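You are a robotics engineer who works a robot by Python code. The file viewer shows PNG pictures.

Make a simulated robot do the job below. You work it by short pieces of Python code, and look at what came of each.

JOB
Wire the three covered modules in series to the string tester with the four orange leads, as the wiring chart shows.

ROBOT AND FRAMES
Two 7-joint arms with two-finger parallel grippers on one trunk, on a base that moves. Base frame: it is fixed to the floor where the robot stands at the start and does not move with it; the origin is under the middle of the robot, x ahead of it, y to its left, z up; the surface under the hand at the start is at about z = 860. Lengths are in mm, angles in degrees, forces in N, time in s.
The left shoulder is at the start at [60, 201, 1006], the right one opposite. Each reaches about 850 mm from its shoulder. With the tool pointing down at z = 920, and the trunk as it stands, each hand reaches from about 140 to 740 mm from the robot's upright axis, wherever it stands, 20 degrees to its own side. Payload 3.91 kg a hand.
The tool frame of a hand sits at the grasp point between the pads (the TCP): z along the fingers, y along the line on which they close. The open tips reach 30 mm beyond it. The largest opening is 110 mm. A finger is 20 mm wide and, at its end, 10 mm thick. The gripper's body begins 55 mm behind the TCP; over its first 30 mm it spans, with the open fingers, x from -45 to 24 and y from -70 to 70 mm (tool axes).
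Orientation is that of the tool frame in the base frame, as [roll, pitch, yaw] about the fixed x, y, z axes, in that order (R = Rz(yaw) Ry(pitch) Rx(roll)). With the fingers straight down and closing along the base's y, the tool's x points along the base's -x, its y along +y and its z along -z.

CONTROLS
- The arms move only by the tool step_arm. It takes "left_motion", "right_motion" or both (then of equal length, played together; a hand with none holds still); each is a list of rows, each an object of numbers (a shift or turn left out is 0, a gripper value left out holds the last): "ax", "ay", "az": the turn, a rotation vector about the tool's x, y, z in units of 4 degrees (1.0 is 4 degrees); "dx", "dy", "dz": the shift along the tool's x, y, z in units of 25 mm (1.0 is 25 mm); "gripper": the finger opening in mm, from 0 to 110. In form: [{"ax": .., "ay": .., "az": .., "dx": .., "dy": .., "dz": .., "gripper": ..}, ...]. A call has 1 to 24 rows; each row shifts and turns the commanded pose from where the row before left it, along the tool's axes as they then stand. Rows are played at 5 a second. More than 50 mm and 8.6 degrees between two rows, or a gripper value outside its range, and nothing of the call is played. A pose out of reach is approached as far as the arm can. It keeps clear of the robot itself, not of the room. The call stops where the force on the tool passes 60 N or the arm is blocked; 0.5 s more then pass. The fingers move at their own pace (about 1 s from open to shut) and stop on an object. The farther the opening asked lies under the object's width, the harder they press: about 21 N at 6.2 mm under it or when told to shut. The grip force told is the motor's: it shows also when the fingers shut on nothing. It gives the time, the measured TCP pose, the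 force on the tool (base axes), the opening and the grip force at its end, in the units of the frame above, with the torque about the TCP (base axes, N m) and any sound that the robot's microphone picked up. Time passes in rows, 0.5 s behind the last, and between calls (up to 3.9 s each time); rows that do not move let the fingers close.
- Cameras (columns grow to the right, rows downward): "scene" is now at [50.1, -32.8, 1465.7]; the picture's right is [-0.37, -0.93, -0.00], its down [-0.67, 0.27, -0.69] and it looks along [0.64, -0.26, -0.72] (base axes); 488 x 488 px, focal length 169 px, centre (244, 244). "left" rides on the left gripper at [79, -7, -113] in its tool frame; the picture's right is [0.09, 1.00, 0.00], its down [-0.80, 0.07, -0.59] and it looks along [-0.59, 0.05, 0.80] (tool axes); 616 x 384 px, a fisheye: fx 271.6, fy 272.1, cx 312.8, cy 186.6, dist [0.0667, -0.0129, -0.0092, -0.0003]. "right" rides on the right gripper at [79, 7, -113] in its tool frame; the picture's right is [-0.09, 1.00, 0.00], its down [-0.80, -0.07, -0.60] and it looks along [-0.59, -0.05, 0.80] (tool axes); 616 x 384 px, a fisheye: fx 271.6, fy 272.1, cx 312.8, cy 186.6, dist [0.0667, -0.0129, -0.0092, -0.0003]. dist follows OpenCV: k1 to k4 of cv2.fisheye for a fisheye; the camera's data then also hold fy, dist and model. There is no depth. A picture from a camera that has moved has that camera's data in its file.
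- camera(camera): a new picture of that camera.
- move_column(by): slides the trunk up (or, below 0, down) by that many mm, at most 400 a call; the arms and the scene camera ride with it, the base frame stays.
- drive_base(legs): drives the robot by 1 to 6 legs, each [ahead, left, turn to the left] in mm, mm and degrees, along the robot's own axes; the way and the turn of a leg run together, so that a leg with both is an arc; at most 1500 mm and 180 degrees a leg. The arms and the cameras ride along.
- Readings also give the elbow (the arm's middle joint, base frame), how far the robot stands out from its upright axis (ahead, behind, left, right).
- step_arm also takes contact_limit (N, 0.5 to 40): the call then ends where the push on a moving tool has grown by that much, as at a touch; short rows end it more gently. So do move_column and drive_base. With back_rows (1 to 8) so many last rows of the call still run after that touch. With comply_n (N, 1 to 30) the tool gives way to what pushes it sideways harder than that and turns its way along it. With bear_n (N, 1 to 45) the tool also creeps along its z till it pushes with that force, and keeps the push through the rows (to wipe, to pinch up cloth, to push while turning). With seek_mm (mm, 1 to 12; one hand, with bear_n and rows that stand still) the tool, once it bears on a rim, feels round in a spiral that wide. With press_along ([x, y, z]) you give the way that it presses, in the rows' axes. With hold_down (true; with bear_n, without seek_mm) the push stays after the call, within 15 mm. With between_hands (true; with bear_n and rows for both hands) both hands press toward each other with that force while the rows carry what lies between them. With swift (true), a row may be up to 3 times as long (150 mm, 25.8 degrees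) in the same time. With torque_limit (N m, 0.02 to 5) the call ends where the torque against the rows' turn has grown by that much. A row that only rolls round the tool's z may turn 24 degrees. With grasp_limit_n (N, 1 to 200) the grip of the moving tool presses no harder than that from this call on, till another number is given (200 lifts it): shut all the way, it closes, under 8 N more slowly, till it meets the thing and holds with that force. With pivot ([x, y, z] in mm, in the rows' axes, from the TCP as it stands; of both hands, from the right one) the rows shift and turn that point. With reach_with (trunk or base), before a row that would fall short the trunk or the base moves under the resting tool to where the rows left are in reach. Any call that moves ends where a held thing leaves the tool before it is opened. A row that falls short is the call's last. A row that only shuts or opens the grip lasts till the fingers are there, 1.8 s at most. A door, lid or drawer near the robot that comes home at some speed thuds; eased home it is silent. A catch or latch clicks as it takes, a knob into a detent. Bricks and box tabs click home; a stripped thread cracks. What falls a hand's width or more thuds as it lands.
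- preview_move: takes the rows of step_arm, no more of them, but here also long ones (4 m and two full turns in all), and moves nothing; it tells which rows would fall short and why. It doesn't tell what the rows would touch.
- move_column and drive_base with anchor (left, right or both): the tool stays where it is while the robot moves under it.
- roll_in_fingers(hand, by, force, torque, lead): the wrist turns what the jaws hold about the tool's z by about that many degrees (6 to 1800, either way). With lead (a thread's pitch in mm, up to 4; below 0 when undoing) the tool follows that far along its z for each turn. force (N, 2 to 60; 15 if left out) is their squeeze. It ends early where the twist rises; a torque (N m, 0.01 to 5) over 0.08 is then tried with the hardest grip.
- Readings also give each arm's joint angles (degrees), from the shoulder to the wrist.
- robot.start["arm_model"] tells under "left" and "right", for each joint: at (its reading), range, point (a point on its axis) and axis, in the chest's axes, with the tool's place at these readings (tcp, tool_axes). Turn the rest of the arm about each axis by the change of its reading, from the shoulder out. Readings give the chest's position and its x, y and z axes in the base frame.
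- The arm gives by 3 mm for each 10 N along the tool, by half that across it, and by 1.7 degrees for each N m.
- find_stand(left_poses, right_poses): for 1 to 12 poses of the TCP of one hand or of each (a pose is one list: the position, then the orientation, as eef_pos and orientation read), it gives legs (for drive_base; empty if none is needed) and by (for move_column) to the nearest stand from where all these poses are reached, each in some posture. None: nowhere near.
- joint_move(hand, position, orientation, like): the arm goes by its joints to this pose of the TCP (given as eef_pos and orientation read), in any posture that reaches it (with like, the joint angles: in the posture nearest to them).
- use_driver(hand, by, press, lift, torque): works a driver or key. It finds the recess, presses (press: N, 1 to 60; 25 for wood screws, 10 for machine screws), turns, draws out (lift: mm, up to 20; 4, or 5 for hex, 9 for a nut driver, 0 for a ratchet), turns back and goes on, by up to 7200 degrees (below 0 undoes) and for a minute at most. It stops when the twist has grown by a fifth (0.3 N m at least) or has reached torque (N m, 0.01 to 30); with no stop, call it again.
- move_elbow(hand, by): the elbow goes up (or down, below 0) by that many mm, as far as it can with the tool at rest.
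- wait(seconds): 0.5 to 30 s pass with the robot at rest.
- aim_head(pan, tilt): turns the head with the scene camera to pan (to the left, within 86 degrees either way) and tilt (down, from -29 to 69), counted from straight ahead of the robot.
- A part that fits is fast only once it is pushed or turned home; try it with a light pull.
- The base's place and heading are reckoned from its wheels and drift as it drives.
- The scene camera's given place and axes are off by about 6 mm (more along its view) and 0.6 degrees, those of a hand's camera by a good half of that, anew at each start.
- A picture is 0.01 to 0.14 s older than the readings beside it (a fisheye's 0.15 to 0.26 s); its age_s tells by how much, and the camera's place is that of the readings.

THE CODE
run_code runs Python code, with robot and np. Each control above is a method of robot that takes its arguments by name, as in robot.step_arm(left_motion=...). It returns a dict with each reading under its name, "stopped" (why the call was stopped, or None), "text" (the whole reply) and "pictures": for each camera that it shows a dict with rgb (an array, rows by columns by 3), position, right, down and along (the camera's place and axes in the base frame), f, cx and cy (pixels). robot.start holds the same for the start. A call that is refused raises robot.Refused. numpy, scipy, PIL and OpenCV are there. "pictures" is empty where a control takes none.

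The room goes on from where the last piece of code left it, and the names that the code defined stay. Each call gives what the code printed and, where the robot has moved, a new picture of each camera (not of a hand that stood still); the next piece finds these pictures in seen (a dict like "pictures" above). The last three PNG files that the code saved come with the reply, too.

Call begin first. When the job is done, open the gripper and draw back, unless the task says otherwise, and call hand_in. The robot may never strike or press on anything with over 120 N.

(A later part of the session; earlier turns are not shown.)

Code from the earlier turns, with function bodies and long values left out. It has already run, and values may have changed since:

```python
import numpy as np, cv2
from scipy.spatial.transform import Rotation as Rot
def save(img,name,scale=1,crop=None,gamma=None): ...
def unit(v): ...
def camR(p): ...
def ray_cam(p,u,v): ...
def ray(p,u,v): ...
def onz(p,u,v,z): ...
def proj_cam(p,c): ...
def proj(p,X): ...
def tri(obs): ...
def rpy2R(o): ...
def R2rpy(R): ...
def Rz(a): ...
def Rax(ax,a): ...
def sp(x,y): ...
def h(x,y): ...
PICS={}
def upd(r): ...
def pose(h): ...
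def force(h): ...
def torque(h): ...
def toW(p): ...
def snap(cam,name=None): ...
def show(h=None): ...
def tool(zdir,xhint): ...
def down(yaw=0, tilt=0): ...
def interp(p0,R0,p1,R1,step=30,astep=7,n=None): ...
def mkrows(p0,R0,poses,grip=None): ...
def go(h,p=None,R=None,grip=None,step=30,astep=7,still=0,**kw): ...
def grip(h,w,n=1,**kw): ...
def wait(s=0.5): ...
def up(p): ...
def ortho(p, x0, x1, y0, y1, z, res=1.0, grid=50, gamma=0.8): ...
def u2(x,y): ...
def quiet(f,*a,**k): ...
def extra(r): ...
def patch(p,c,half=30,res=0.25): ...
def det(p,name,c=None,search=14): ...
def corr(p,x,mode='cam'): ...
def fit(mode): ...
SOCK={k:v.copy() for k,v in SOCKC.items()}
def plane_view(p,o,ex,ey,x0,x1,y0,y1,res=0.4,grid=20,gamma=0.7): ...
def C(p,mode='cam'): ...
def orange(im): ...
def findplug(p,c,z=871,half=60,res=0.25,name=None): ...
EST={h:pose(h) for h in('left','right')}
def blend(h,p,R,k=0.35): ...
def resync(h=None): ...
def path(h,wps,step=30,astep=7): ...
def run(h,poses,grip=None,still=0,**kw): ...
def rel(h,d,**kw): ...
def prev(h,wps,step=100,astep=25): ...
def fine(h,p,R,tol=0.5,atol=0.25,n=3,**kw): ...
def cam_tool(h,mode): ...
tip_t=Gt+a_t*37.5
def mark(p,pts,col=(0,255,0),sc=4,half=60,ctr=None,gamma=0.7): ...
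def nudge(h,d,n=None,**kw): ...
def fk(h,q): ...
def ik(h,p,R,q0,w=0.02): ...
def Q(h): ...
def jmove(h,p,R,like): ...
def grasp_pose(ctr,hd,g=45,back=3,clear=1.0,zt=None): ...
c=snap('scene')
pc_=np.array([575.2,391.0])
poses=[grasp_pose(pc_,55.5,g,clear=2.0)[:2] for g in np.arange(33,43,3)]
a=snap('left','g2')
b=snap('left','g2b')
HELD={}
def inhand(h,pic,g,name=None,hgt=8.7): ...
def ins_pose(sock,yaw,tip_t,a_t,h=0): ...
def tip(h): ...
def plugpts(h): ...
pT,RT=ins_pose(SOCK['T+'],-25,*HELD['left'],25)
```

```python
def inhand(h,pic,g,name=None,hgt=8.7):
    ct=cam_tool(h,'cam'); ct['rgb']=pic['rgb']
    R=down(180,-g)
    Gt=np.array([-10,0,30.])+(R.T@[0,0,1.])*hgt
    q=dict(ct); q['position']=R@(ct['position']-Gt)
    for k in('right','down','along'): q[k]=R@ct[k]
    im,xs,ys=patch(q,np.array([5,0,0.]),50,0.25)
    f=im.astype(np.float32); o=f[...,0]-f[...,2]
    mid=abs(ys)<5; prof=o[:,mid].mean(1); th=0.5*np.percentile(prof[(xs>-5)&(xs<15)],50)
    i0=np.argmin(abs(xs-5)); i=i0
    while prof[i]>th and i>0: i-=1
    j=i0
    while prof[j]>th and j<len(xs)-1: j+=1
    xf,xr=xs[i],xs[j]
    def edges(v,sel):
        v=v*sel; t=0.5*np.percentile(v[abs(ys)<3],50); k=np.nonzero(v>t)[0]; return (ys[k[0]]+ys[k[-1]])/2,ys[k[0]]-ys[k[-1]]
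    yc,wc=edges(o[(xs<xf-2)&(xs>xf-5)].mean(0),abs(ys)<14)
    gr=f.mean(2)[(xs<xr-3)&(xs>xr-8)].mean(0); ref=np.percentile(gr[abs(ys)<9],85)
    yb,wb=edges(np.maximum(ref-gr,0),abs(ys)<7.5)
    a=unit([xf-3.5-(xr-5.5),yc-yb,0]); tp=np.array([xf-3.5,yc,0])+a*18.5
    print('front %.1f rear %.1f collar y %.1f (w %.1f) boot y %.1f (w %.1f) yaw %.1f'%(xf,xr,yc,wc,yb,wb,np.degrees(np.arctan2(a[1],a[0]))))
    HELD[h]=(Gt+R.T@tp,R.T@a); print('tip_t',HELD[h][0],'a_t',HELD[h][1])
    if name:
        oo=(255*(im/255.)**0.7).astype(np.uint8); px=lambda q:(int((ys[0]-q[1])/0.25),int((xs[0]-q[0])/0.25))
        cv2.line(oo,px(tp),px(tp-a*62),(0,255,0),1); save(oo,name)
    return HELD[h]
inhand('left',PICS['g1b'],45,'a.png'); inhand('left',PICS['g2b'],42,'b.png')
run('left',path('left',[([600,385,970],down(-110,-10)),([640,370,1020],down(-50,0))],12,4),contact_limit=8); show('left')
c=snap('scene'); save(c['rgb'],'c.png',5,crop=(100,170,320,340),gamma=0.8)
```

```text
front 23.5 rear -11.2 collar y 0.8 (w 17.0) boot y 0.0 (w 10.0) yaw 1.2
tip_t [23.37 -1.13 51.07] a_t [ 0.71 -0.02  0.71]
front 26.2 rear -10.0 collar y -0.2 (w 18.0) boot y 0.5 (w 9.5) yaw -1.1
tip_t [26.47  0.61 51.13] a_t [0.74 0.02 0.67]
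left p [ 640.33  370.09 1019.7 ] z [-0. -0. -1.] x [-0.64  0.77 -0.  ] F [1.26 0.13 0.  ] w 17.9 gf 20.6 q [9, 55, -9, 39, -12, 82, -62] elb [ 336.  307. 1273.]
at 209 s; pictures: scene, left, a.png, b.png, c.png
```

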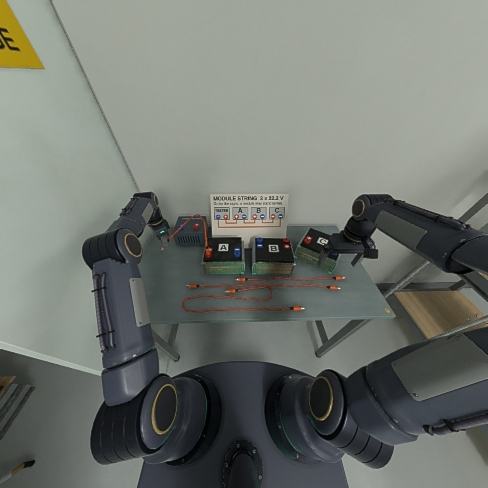

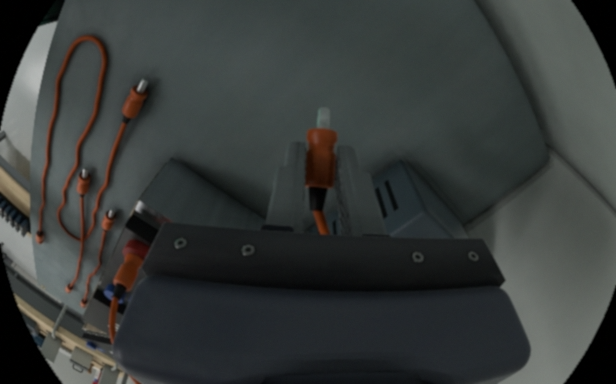

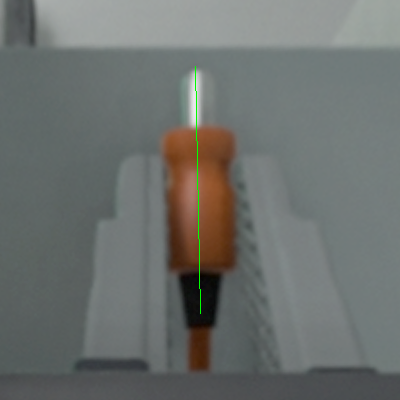

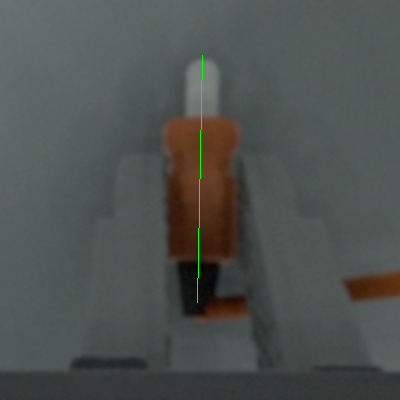

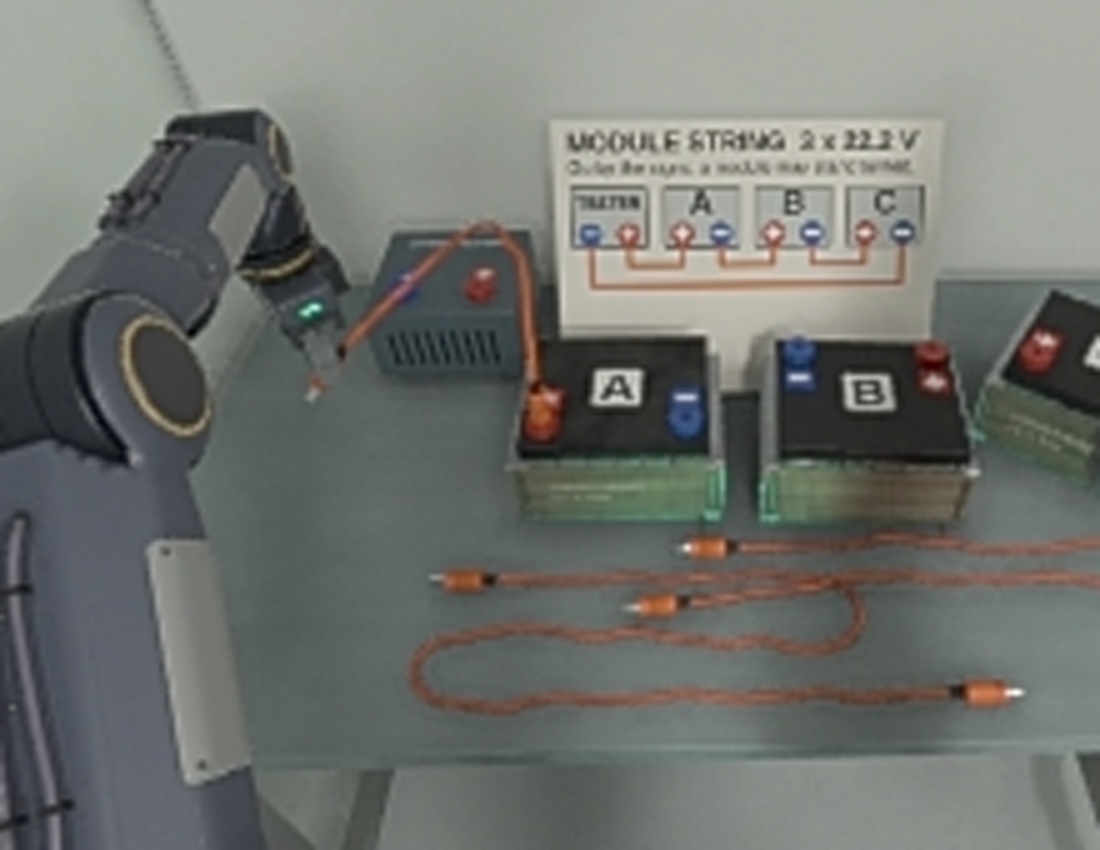

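```python
pT,RT=ins_pose(SOCK['T+'],-25,*HELD['left'],25)
r=run('left',path('left',[([700,330,1060],down(-30,35)),(pT,RT)],12,4),contact_limit=8); show('left')
if not r['stopped']: fine('left',pT,RT)
wait(); show('left')
a=snap('left','h2'); inhand('left',a,42)
save(mark(C(a),plugpts('left')+[SOCK['T+']],sc=6,half=70),'a.png')
d=det(C(a),'T+'); print(d and (d[1],d[3]),SOCK['T+'])
c=snap('scene'); save(c['rgb'],'c.png',5,crop=(100,170,320,340),gamma=0.8)
```

```text
left p [ 778.29  269.89 1051.8 ] z [ 0.67 -0.33 -0.67] x [-0.61  0.27 -0.74] F [-0.54 -0.02 -0.4 ] w 17.9 gf 21.1 q [12, 56, 5, 45, 11, 39, -49] elb [ 334.  321. 1261.]
err [-0.38 -0.4   1.2 ] [0.1  0.19 0.16]
left p [ 778.65  269.83 1051.5 ] z [ 0.67 -0.33 -0.67] x [-0.61  0.27 -0.74] F [ 0.25 -0.55 -0.5 ] w 17.9 gf 20.7 q [12, 56, 5, 45, 11, 39, -49] elb [ 335.  317. 1262.]
front 26.8 rear -10.2 collar y 0.5 (w 17.0) boot y 0.9 (w 9.8) yaw -0.6
tip_t [26.85 -0.32 51.47] a_t [0.74 0.01 0.67]
(0.971518874168396, array([799.55, 261.15, 971.61])) [797.05 261.4  971.61]
at 218 s; pictures: scene, left, a.png, c.png
```

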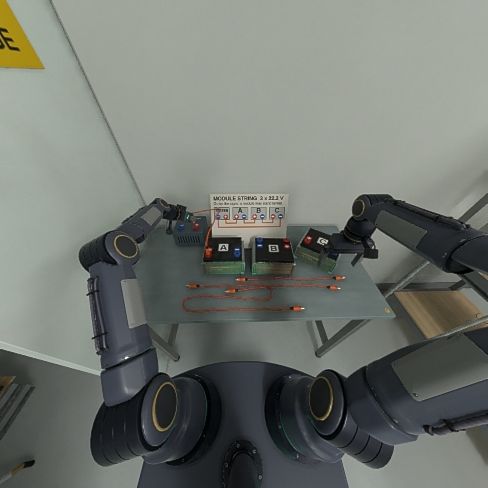

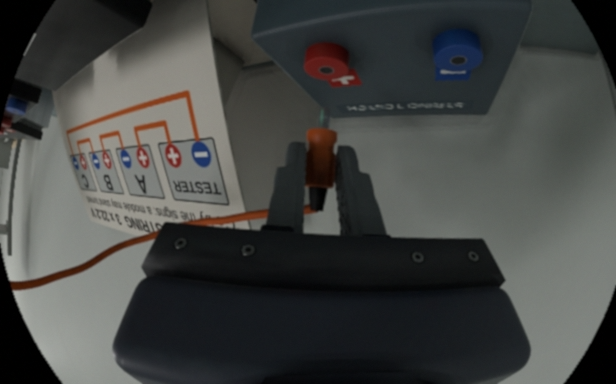

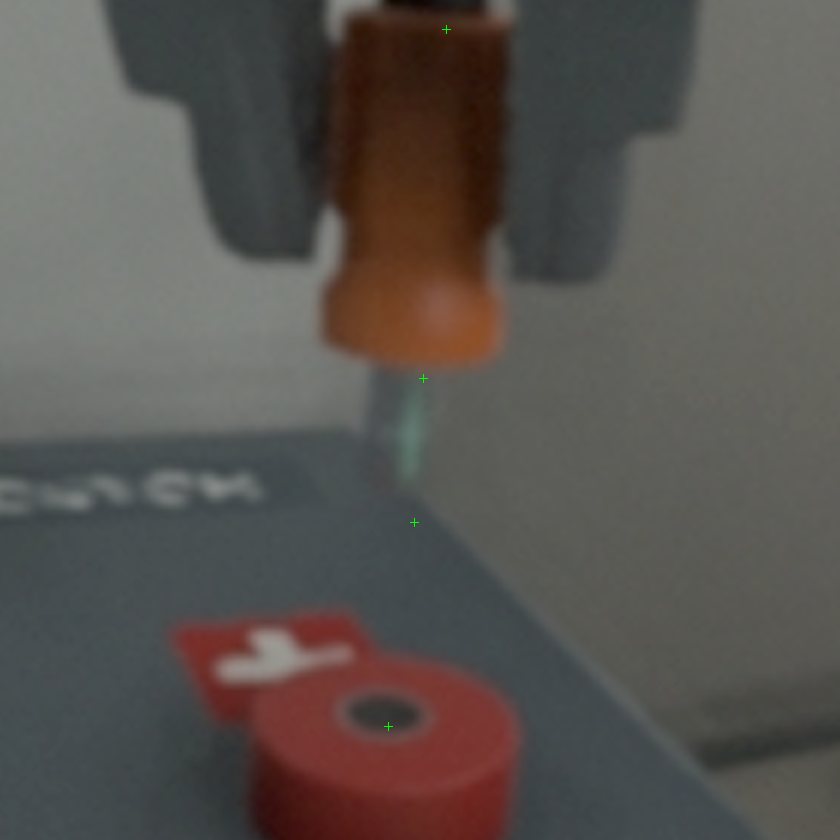

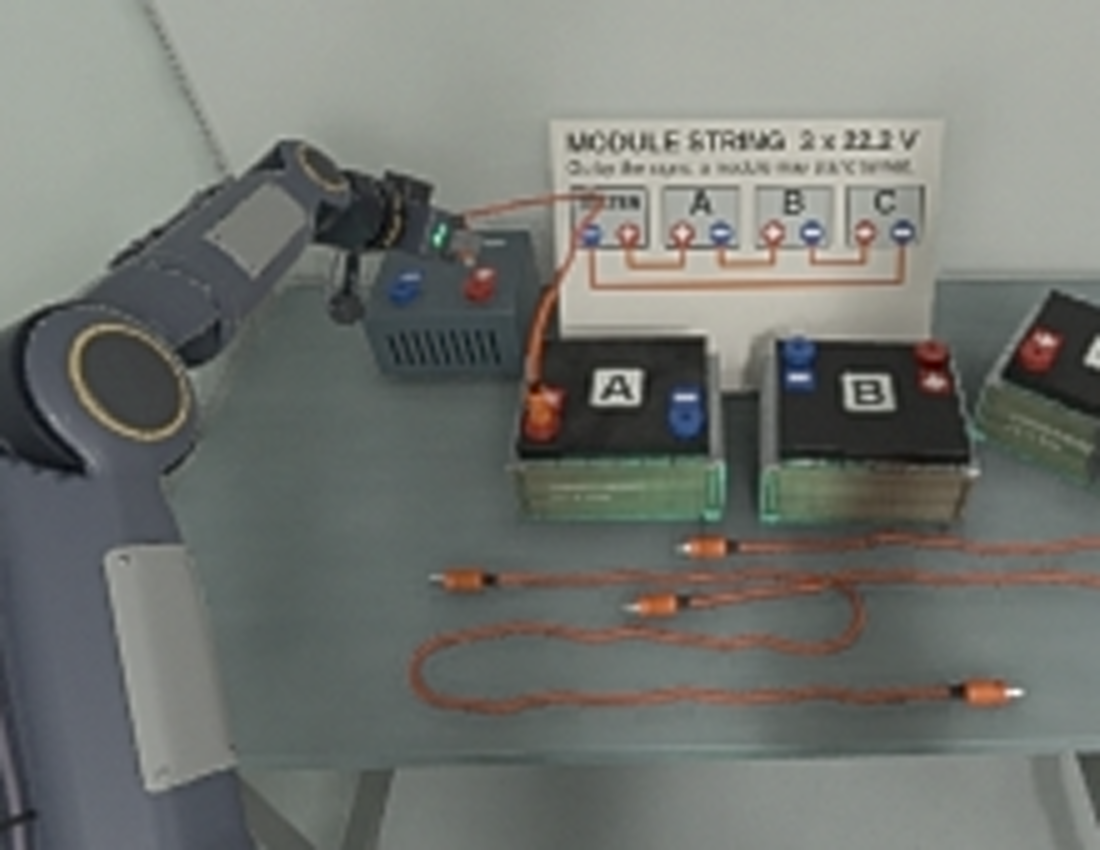

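```python
def CE(pic,h=None,est=None):
    h=h or pic['cam']; p,R=est or EST[h]; ct=cam_tool(h,'cam'); q=dict(pic)
    q['position']=p+R@ct['position']
    for k in('right','down','along'): q[k]=R@ct[k]
    return q
HELD['left']=(np.array([26.6,0.3,51.2]),unit([0.743,0.015,0.669]))
d=det(CE(a),'T+'); print(d[1],d[3]-SOCK['T+'])
p5,RT=ins_pose(SOCK['T+'],-25,*HELD['left'],7)
fine('left',p5,RT); wait()
a=snap('left','h2b'); d=det(CE(a),'T+'); print(d[1],d[3]-SOCK['T+'],'tip',tip('left')-SOCK['T+'])
save(mark(CE(a),plugpts('left')+[SOCK['T+']],sc=6,half=60),'a.png')
```

```text
0.9645891785621643 [-0.25 -0.5   0.  ]
err [0.57 0.23 0.86] [-0.02 -0.21 -0.03]
0.9591734409332275 [ 0.5  -0.25  0.  ] tip [0.66 0.11 7.74]
at 220 s; pictures: scene, left, a.png
```

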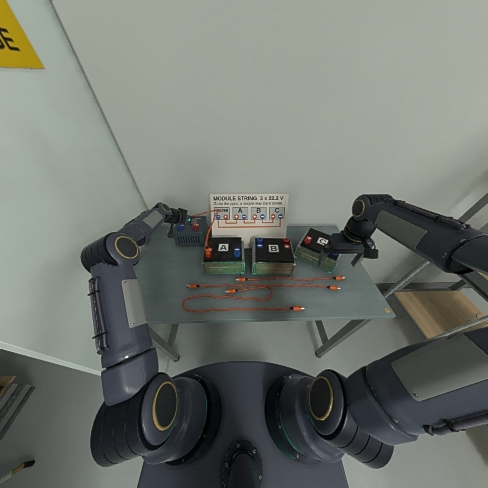

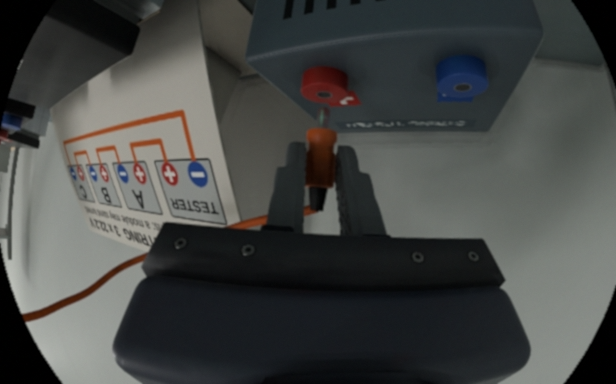

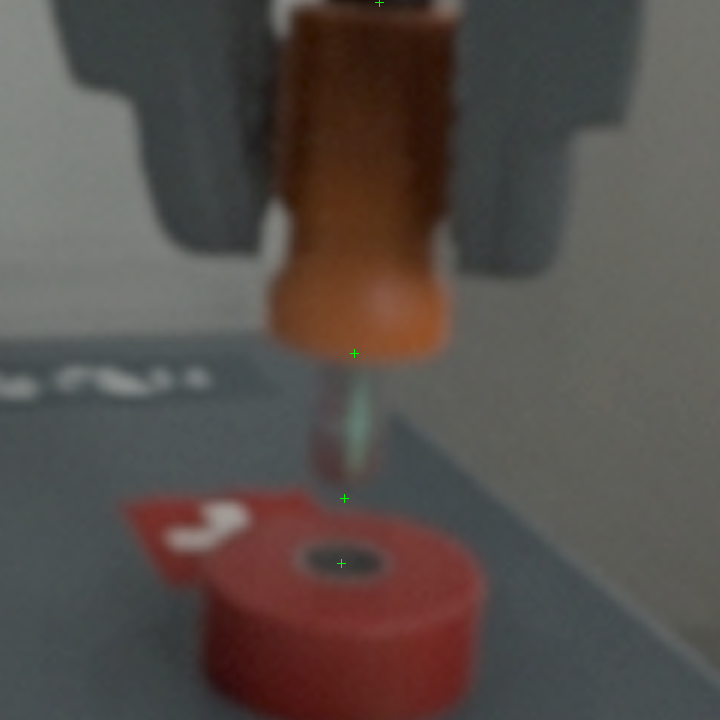

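```python
def enter(h,name):
    S=SOCK[name]; t0=tip(h)[2]-S[2]
    r=nudge(h,[0,0,-(t0+14)],n=min(24,int(t0+14)),contact_limit=5)
    d=tip(h)-S; print('entered',d,force(h)); return d[2]
def seat(h,name):
    S=SOCK[name]; t0=tip(h)[2]-S[2]
    r=nudge(h,[0,0,-(t0+24)],n=min(24,int(t0+24)),contact_limit=25)
    wait(); print('seated',tip(h)-S,force(h)); return 'snap' in r['text']
z=enter('left','T+')
if z<-4: print(seat('left','T+'))
a=snap('left','i4'); save(mark(CE(a),plugpts('left')+[SOCK['T+']],sc=6,half=60),'a.png')
```

```text
>> stopped in row 18 (left hand): the force on the tool changed by as much as was asked; the commanded pose now lies on the row's line, as far along as the tool got
entered [ 2.4  -1.09 -7.26] [2.16 0.32 0.3 ]
seated [  1.4    0.48 -13.53] [-3.47 -0.58 16.4 ]
False
at 228 s; pictures: scene, left, a.png
```

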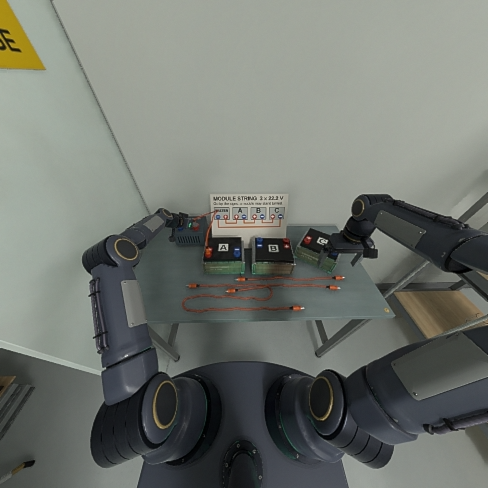

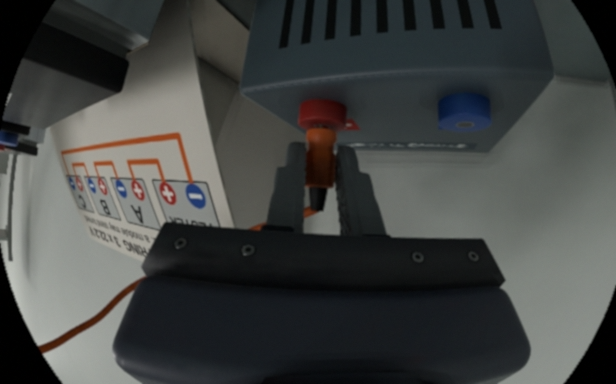

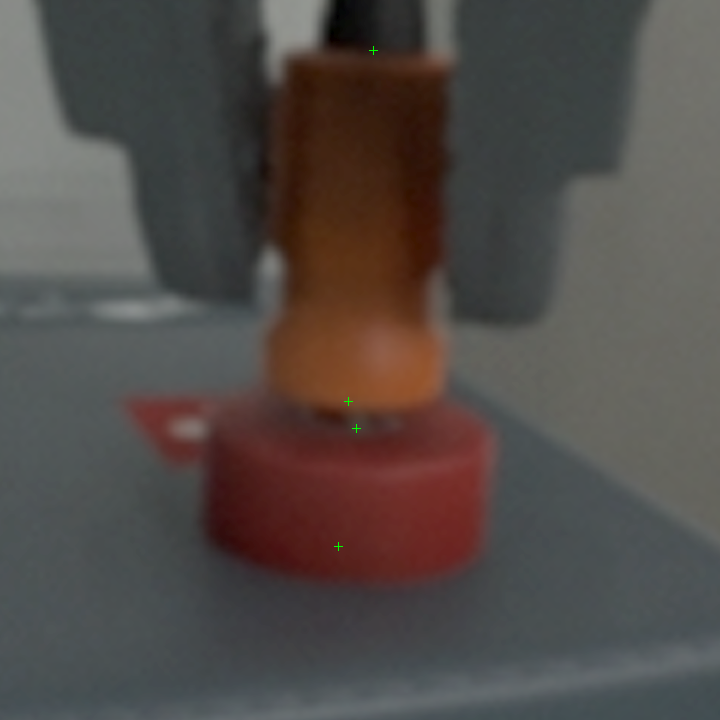

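```python
r=nudge('left',[0,0,-5],n=8,contact_limit=12); wait(); print(tip('left')-SOCK['T+'],force('left'))
a=snap('left','i5'); save(mark(CE(a),plugpts('left')+[SOCK['T+']],sc=6,half=60),'a.png')
```

```text
>> heard: snap
[  1.1    0.21 -17.79] [-1.5   0.64 20.1 ]
at 231 s; pictures: scene, left, a.png
```

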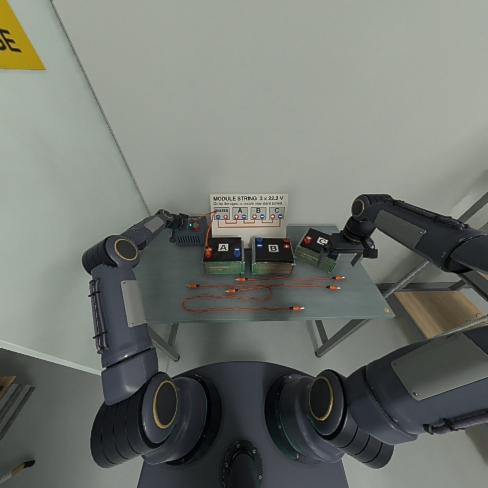

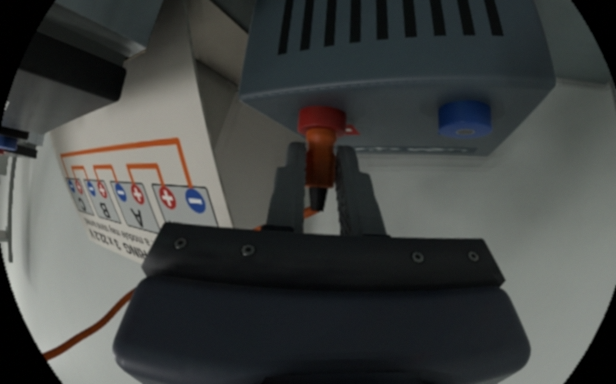

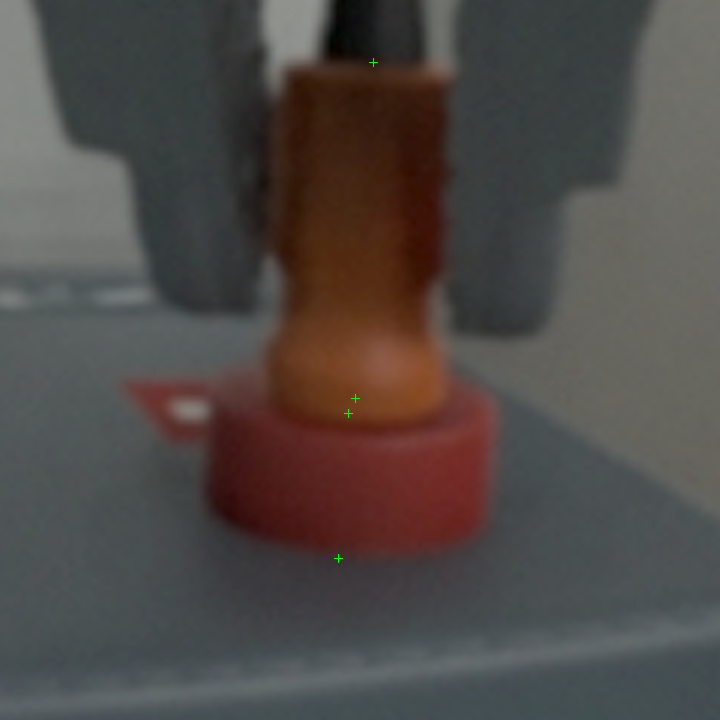

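```python
def toforce(h,target,tol=1.8,n=7):
    for i in range(n):
        fz=force(h)[2]
        if abs(fz-target)<tol: break
        nudge(h,[0,0,float(np.clip((fz-target)*0.33,-4,4))])
    print('F',force(h),'tipz',round(tip(h)[2],1))
def test_release(h,w=45,back=55):
    toforce(h,-4.5); toforce(h,12,tol=3); toforce(h,1.5)
    grip(h,w,2); resync(h)
    p,R=EST[h]; go(h,p-R[:,2]*back,R,step=8); wait(); show(h)
test_release('left')
a=snap('left','i6'); save(mark(CE(a),[SOCK['T+'],SOCK['T+']+[0,0,35]],sc=6,half=50),'a.png')
c=snap('scene'); save(c['rgb'],'c.png',5,crop=(100,170,320,340),gamma=0.8)
```

```text
F [ 1.92 -0.12 -6.3 ] tipz 953.0
F [-3.71 -1.02 11.7 ] tipz 953.0
F [ 0.51 -0.65  2.9 ] tipz 953.0
left p [ 743.07  288.11 1042.5 ] z [ 0.67 -0.32 -0.67] x [-0.61  0.27 -0.74] F [-0.16  0.36 -0.1 ] w 44.6 gf 0.1 q [17, 50, 9, 58, 12, 32, -53] elb [ 306.  345. 1284.]
at 250 s; pictures: scene, left, a.png, c.png
```

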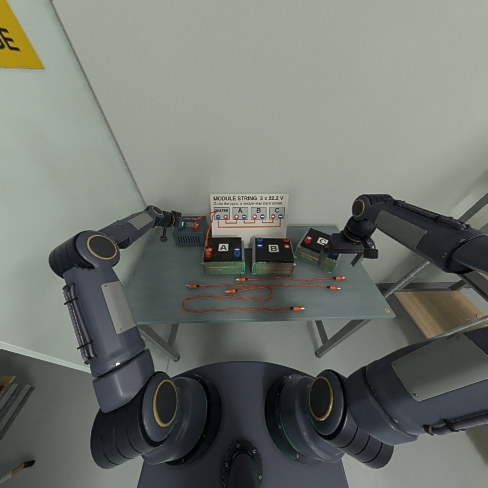

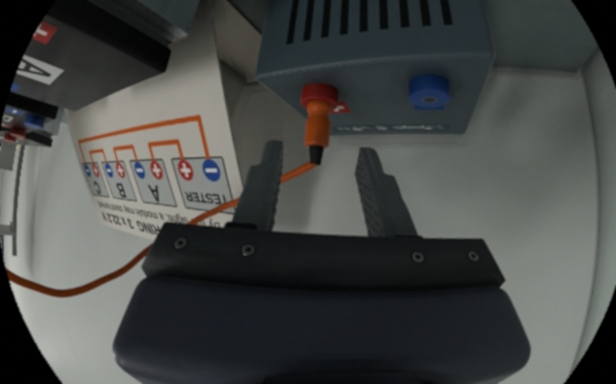

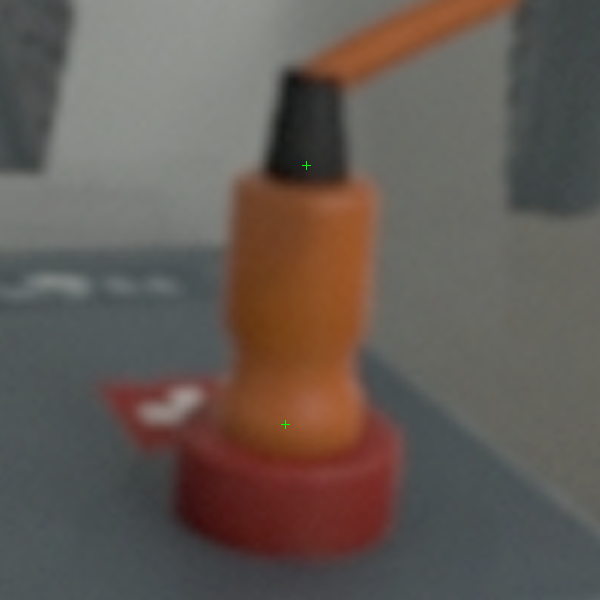

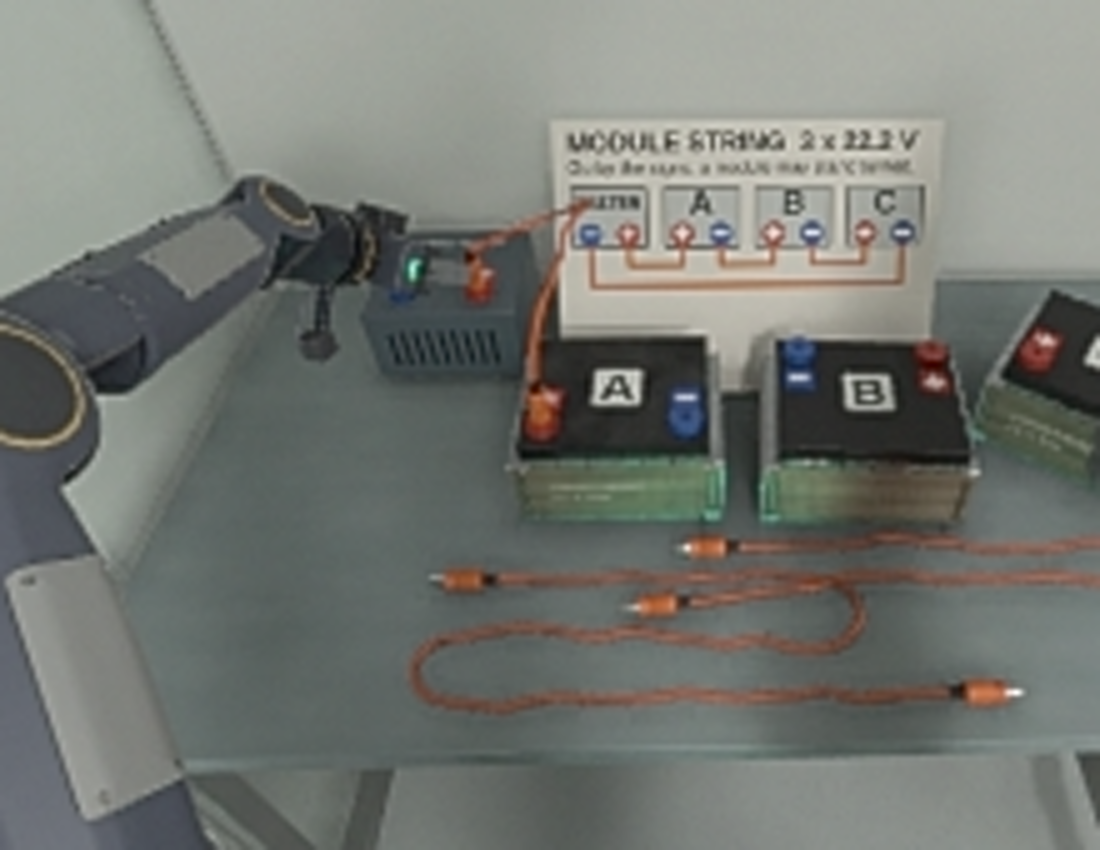

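```python
go('left',[620,360,1080],down(-25,35),step=20); go('left',[450,330,1100],down(-20,5),step=25)
go('left',[410,120,1080],down(-30,0),grip=110); go('left',[450,40,1010],down(-90,0)); 
go('right',[450,-380,1060],down(45,0)); go('right',[460,-400,1010],down(90,0)); wait(); show()
a=snap('left','m1'); b=snap('right','m1r')
save(ortho(CE(a),380,580,-60,160,866,0.25,grid=20),'a.png'); save(ortho(CE(b),400,620,-540,-280,866,0.25,grid=20),'b.png')
mL=findplug(CE(a),[458,55],z=869.5); mR=findplug(CE(b),[475,-425],z=869.5)
findplug(CE(a),[520,10],z=869.5); findplug(CE(b),[520,-465],z=869.5)
```

```text
left p [ 449.84   38.42 1010.5 ] z [-0. -0. -1.] x [-0.  1. -0.] F [-0.34 -0.7   0.6 ] w 109.9 gf 0.0 q [-16, 38, 14, 96, -31, 60, -43] elb [ 265.  236. 1368.]
right p [ 458.7  -400.85 1009.9 ] z [ 0.  0. -1.] x [-0. -1. -0.] F [ 0.13 -0.05  0.8 ] w 109.7 gf 0.1 q [38, 27, 25, 90, -34, 63, -91] elb [ 181. -397. 1357.]
plug ctr [462.35  49.67] heading 94.3 len 37.2 wid 19.4
plug ctr [ 476.02 -424.39] heading -97.4 len 37.4 wid 19.5
plug ctr [522.98   3.39] heading 91.5 len 37.8 wid 20.7
plug ctr [ 528.9  -472.49] heading -89.0 len 36.3 wid 20.6
at 262 s; pictures: scene, right, left, a.png, b.png
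```

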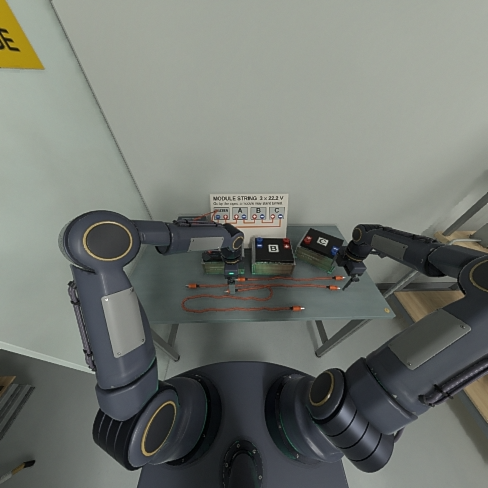

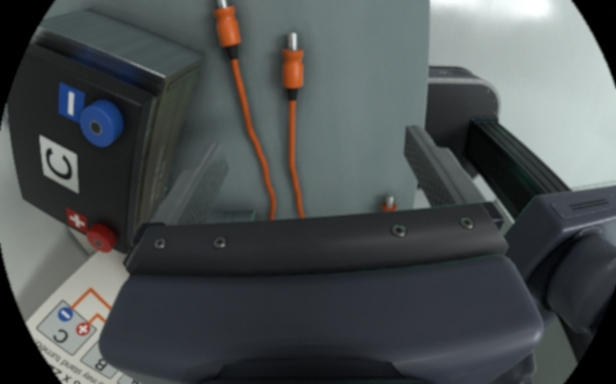

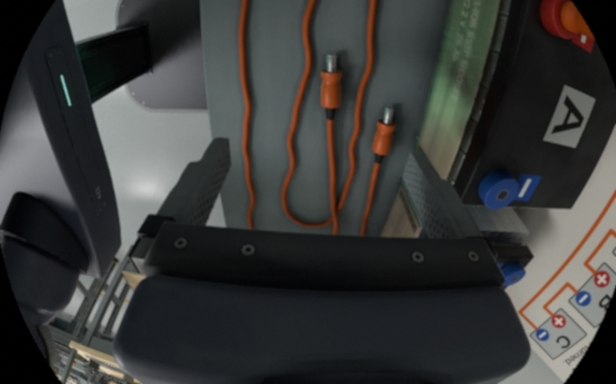

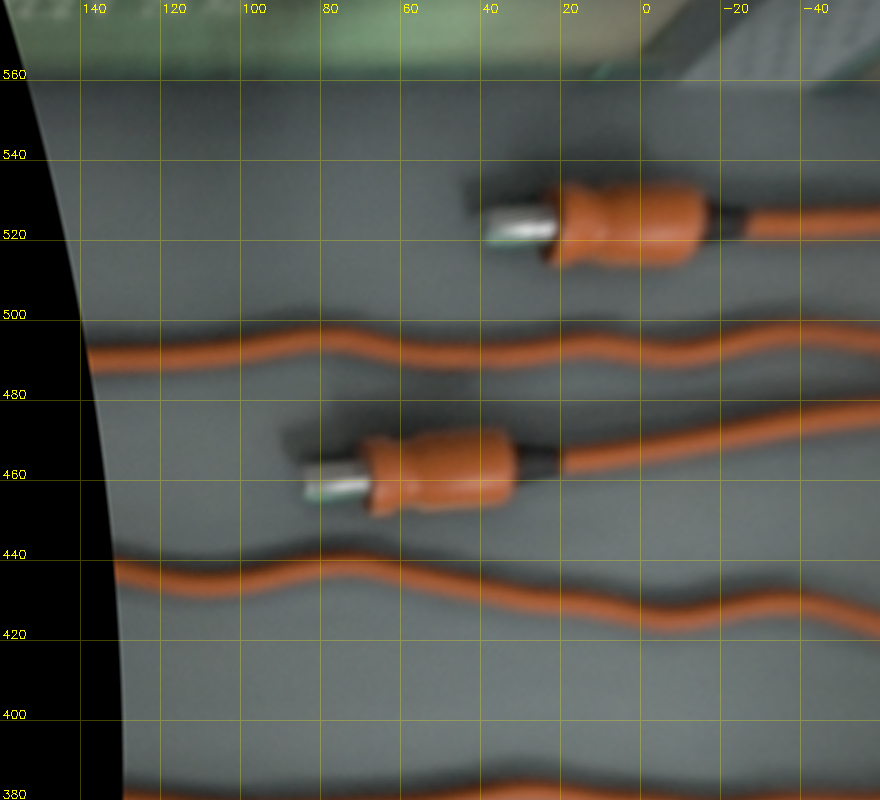

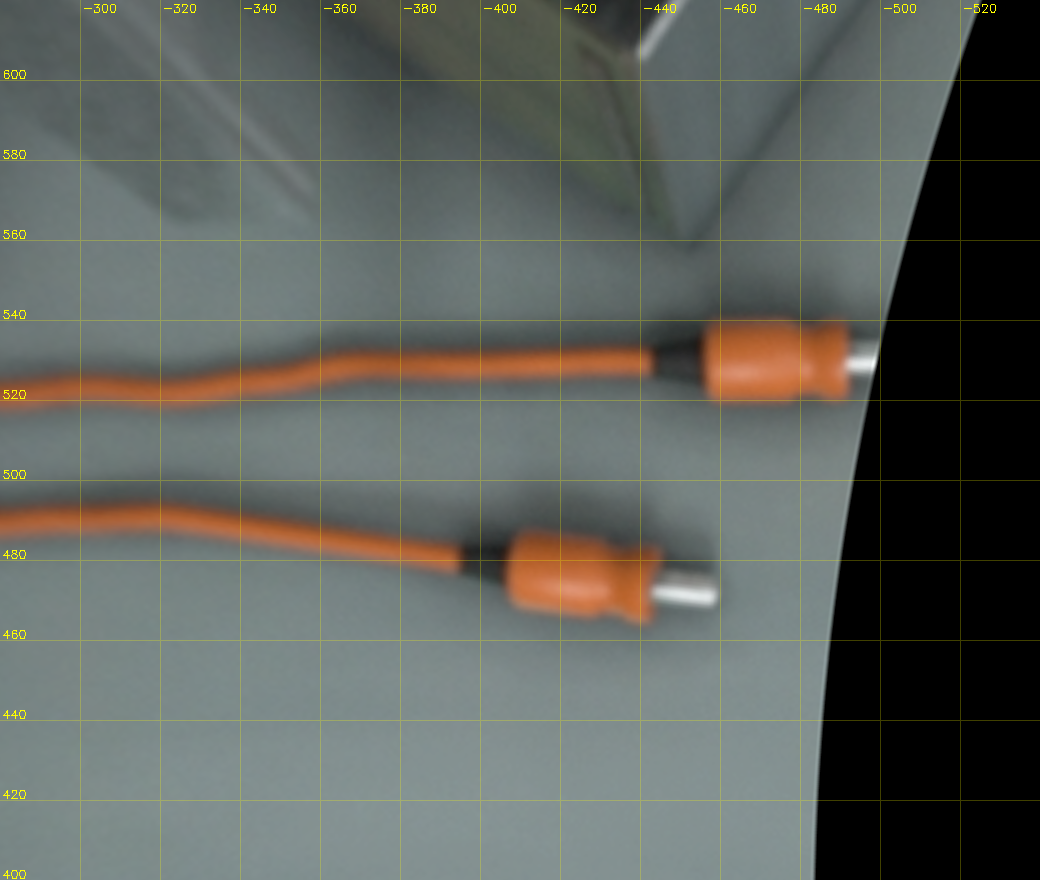

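```python
def pregrasp(h,ctr,hd,g=45,w=40,hover=30,name='b.png',via=None):
    pg,Rg,_=grasp_pose(ctr,hd,g)
    r=run(h,path(h,(via or [])+[(pg+[0,0,110],Rg)],20,5),grip=w)
    if r['stopped']: return None
    r=go(h,pg+[0,0,hover],Rg,step=6,contact_limit=5)
    if r['stopped']: show(h); return None
    fine(h,pg+[0,0,hover],Rg); wait(); show(h)
    a=snap(h); return findplug(CE(a),ctr,z=869.5,name=name)
pg,Rg,_=grasp_pose(mL[0],92,43)
prev('left',[(pg+[0,0,110],Rg),(pg,Rg)],step=60,astep=15)
fp=pregrasp('left',mL[0],92,43,w=27)
c=snap('scene'); save(c['rgb'],'c.png',5,crop=(150,170,370,340),gamma=0.8)
```

```text
5 rows: every row is in reach
err [-1.07 -0.72  0.44] [ 0.04  0.   -0.15]
left p [462.05  32.52 920.5 ] z [-0.02  0.68 -0.73] x [-0.03  0.73  0.68] F [ 0.55 -0.74  0.1 ] w 26.8 gf 0.0 q [-34, 68, 0, 77, -46, 85, -26] elb [ 322.   78. 1279.]
plug ctr [462.07  51.52] heading 95.0 len 37.6 wid 19.6
at 270 s; pictures: scene, left, b.png, c.png
```

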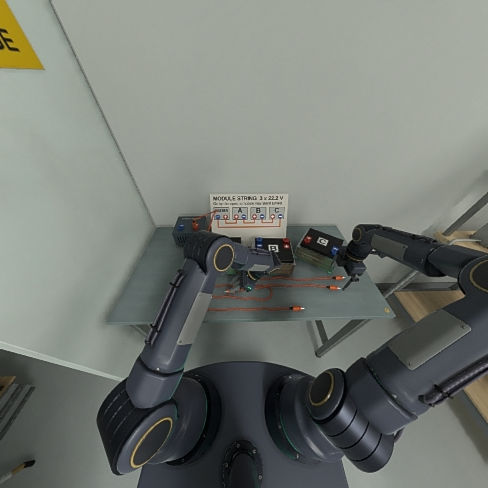

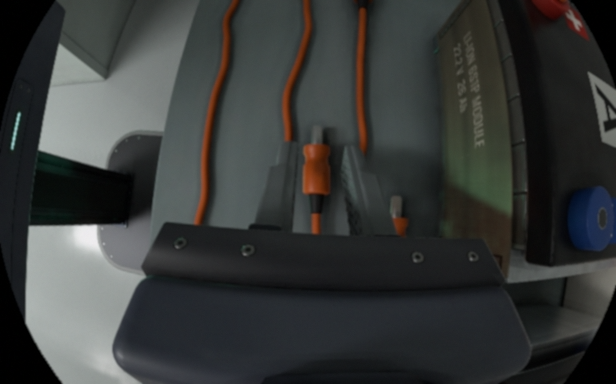

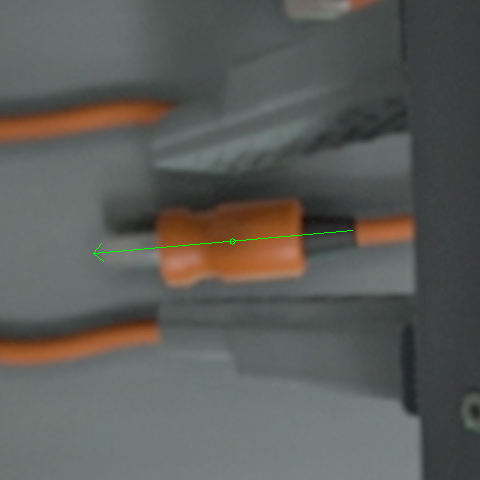

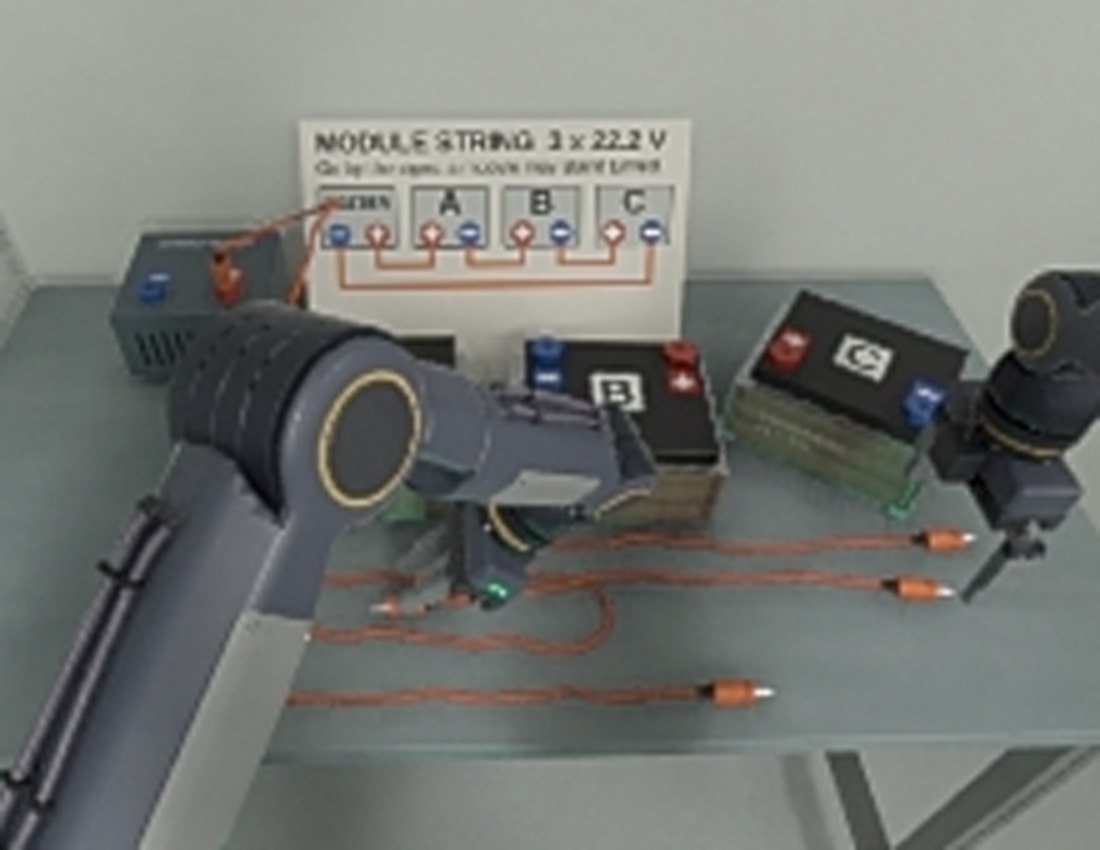

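```python
def descend_grasp(h,ctr,hd,g,name='a.png',lift=20):
    pg,Rg,_=grasp_pose(ctr,hd,g,clear=0)
    r=go(h,pg+[0,0,12],Rg,step=3,astep=1,contact_limit=3)
    if r['stopped']: show(h); return False
    r=go(h,pg+[0,0,-6],Rg,step=1.0,contact_limit=2.5)
    z=pose(h)[0][2]-pg[2]; print('touch at',round(z,1),bool(r['stopped']))
    if z>2.5: show(h); return False
    rel(h,[0,0,0.7])
    grip(h,0,3); a=snap(h); show(h)
    if lift:
        rel(h,[0,0,lift],step=5); wait(); show(h)
    b=snap(h); inhand(h,b,g,name); return True
ok=descend_grasp('left',[462.2,51],93.5,43)
```

```text
>> stopped in row 15 (left hand): the force on the tool changed by as much as was asked; the commanded pose now lies on the row's line, as far along as the tool got
touch at 0.3 True
left p [464.68  33.27 889.5 ] z [-0.04  0.68 -0.73] x [-0.04  0.73  0.68] F [ 0.11 -0.5   0.7 ] w 17.7 gf 20.9 q [-34, 73, -1, 76, -46, 83, -24] elb [ 332.   67. 1262.]
left p [462.45  33.58 910.5 ] z [-0.04  0.68 -0.73] x [-0.04  0.73  0.68] F [-0.66  0.25  0.  ] w 17.7 gf 20.7 q [-34, 70, -1, 76, -45, 85, -26] elb [ 323.   72. 1275.]
front 24.8 rear -12.5 collar y 0.9 (w 16.8) boot y 0.0 (w 9.0) yaw 1.3
tip_t [25.   -1.29 50.74] a_t [ 0.73 -0.02  0.68]
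at 279 s; pictures: scene, left, a.png
```

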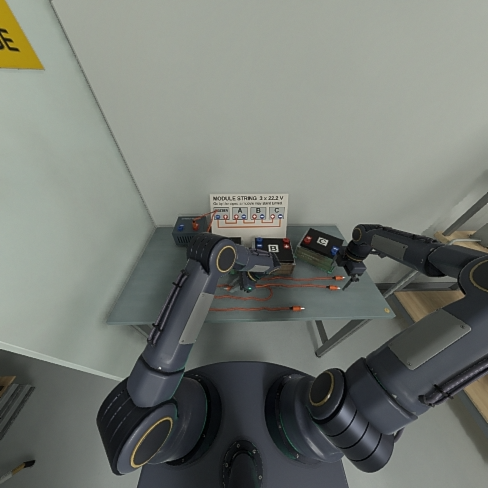

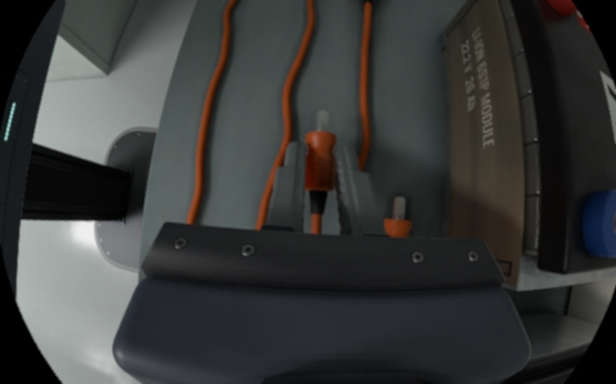

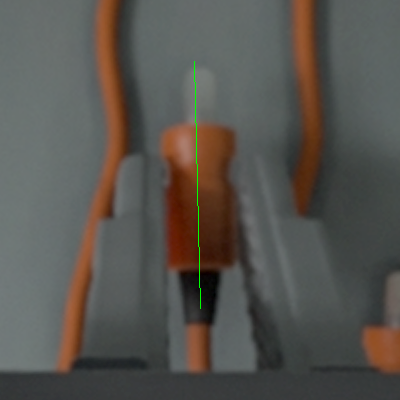

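```python
HELD['left']=(np.array([25.0,-0.2,50.7]),unit([0.731,0,0.682]))
r=go('left',[455,5,945],down(-88,0),step=8,astep=4,contact_limit=6); show('left')
b=snap('right'); mR=findplug(CE(b),[475,-425],z=869.5,name='a.png')
pg,Rg,_=grasp_pose(mR[0],mR[1],43)
prev('right',[(pg+[0,0,110],Rg),(pg,Rg)],step=60,astep=15)
fp=pregrasp('right',mR[0],mR[1],43,w=36)
```

```text
left p [453.81   6.31 942.9 ] z [ 0. -0. -1.] x [-0.04  1.   -0.  ] F [-0.29  0.64 -1.5 ] w 17.7 gf 21.3 q [-17, 49, 13, 95, -36, 52, -34] elb [ 304.  207. 1341.]
plug ctr [ 475.85 -437.4 ] heading -95.5 len 36.9 wid 19.7
5 rows: every row is in reach
err [ 0.1  -0.02  0.34] [-0.06  0.2   0.06]
right p [ 477.7  -420.58  920.  ] z [-0.07 -0.68 -0.73] x [-0.07 -0.73  0.68] F [-0.26  0.32 -0.5 ] w 36.1 gf 0.0 q [15, 46, 6, 96, -80, 68, -41] elb [ 291. -343. 1302.]
plug ctr [ 474.81 -441.08] heading -94.7 len 36.8 wid 19.3
at 289 s; pictures: scene, right, left, a.png, b.png
```

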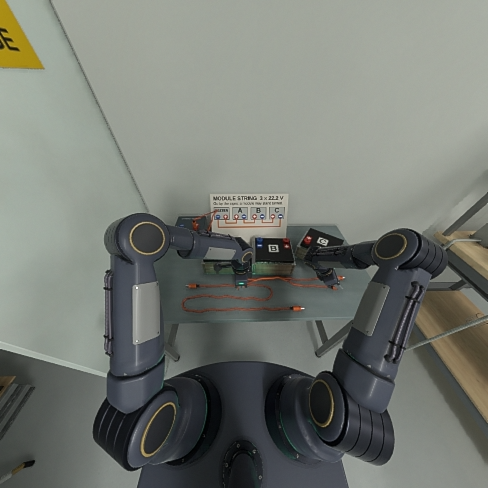

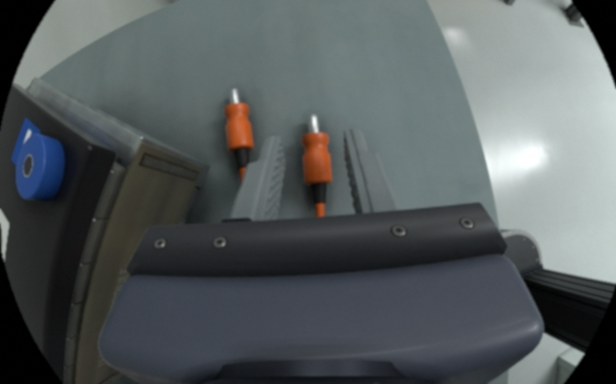

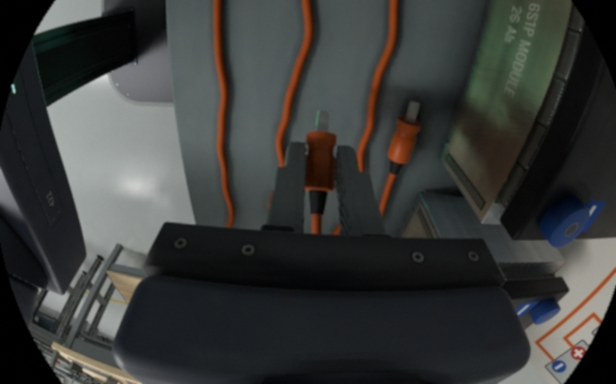

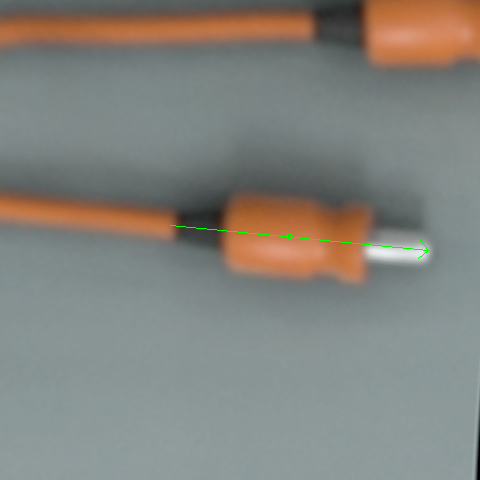

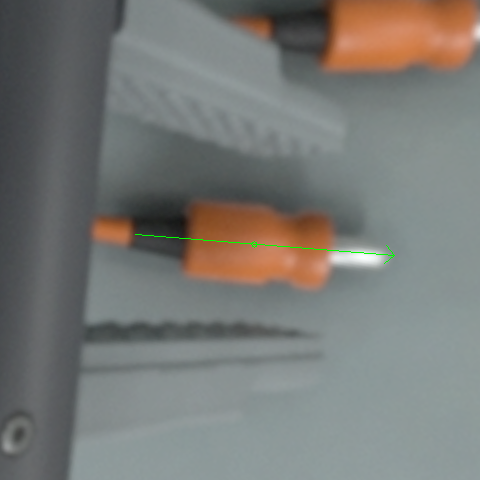

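```python
b=snap('right'); fp=findplug(CE(b),fp[0],z=869.5)
ok=descend_grasp('right',fp[0],fp[1],43)
ct=cam_tool('right','cam'); print(proj(ct,[[10,-9,30],[10,9,30]]))
```

```text
plug ctr [ 474.78 -441.06] heading -95.4 len 36.9 wid 19.3
  >> stopped in row 13 (right hand): the force on the tool changed by as much as was asked; the commanded pose now lies on the row's line, as far along as the tool got
touch at 0.0 True
right p [ 476.13 -422.94  889.6 ] z [-0.06 -0.68 -0.73] x [-0.07 -0.73  0.68] F [0.34 0.7  0.2 ] w 17.8 gf 21.6 q [16, 49, 5, 95, -83, 66, -38] elb [ 305. -346. 1288.]
right p [ 477.19 -422.13  910.6 ] z [-0.06 -0.68 -0.73] x [-0.07 -0.73  0.68] F [ 0.22 -0.01 -0.9 ] w 17.8 gf 21.3 q [15, 47, 5, 95, -81, 67, -40] elb [ 297. -345. 1300.]
front 23.5 rear -12.2 collar y -1.1 (w 16.8) boot y -0.5 (w 9.5) yaw -0.9
tip_t [24.09  1.43 49.89] a_t [0.73 0.02 0.68]
[[295.38 134.47]
 [326.17 131.74]]
at 297 s; pictures: scene, right, a.png
```

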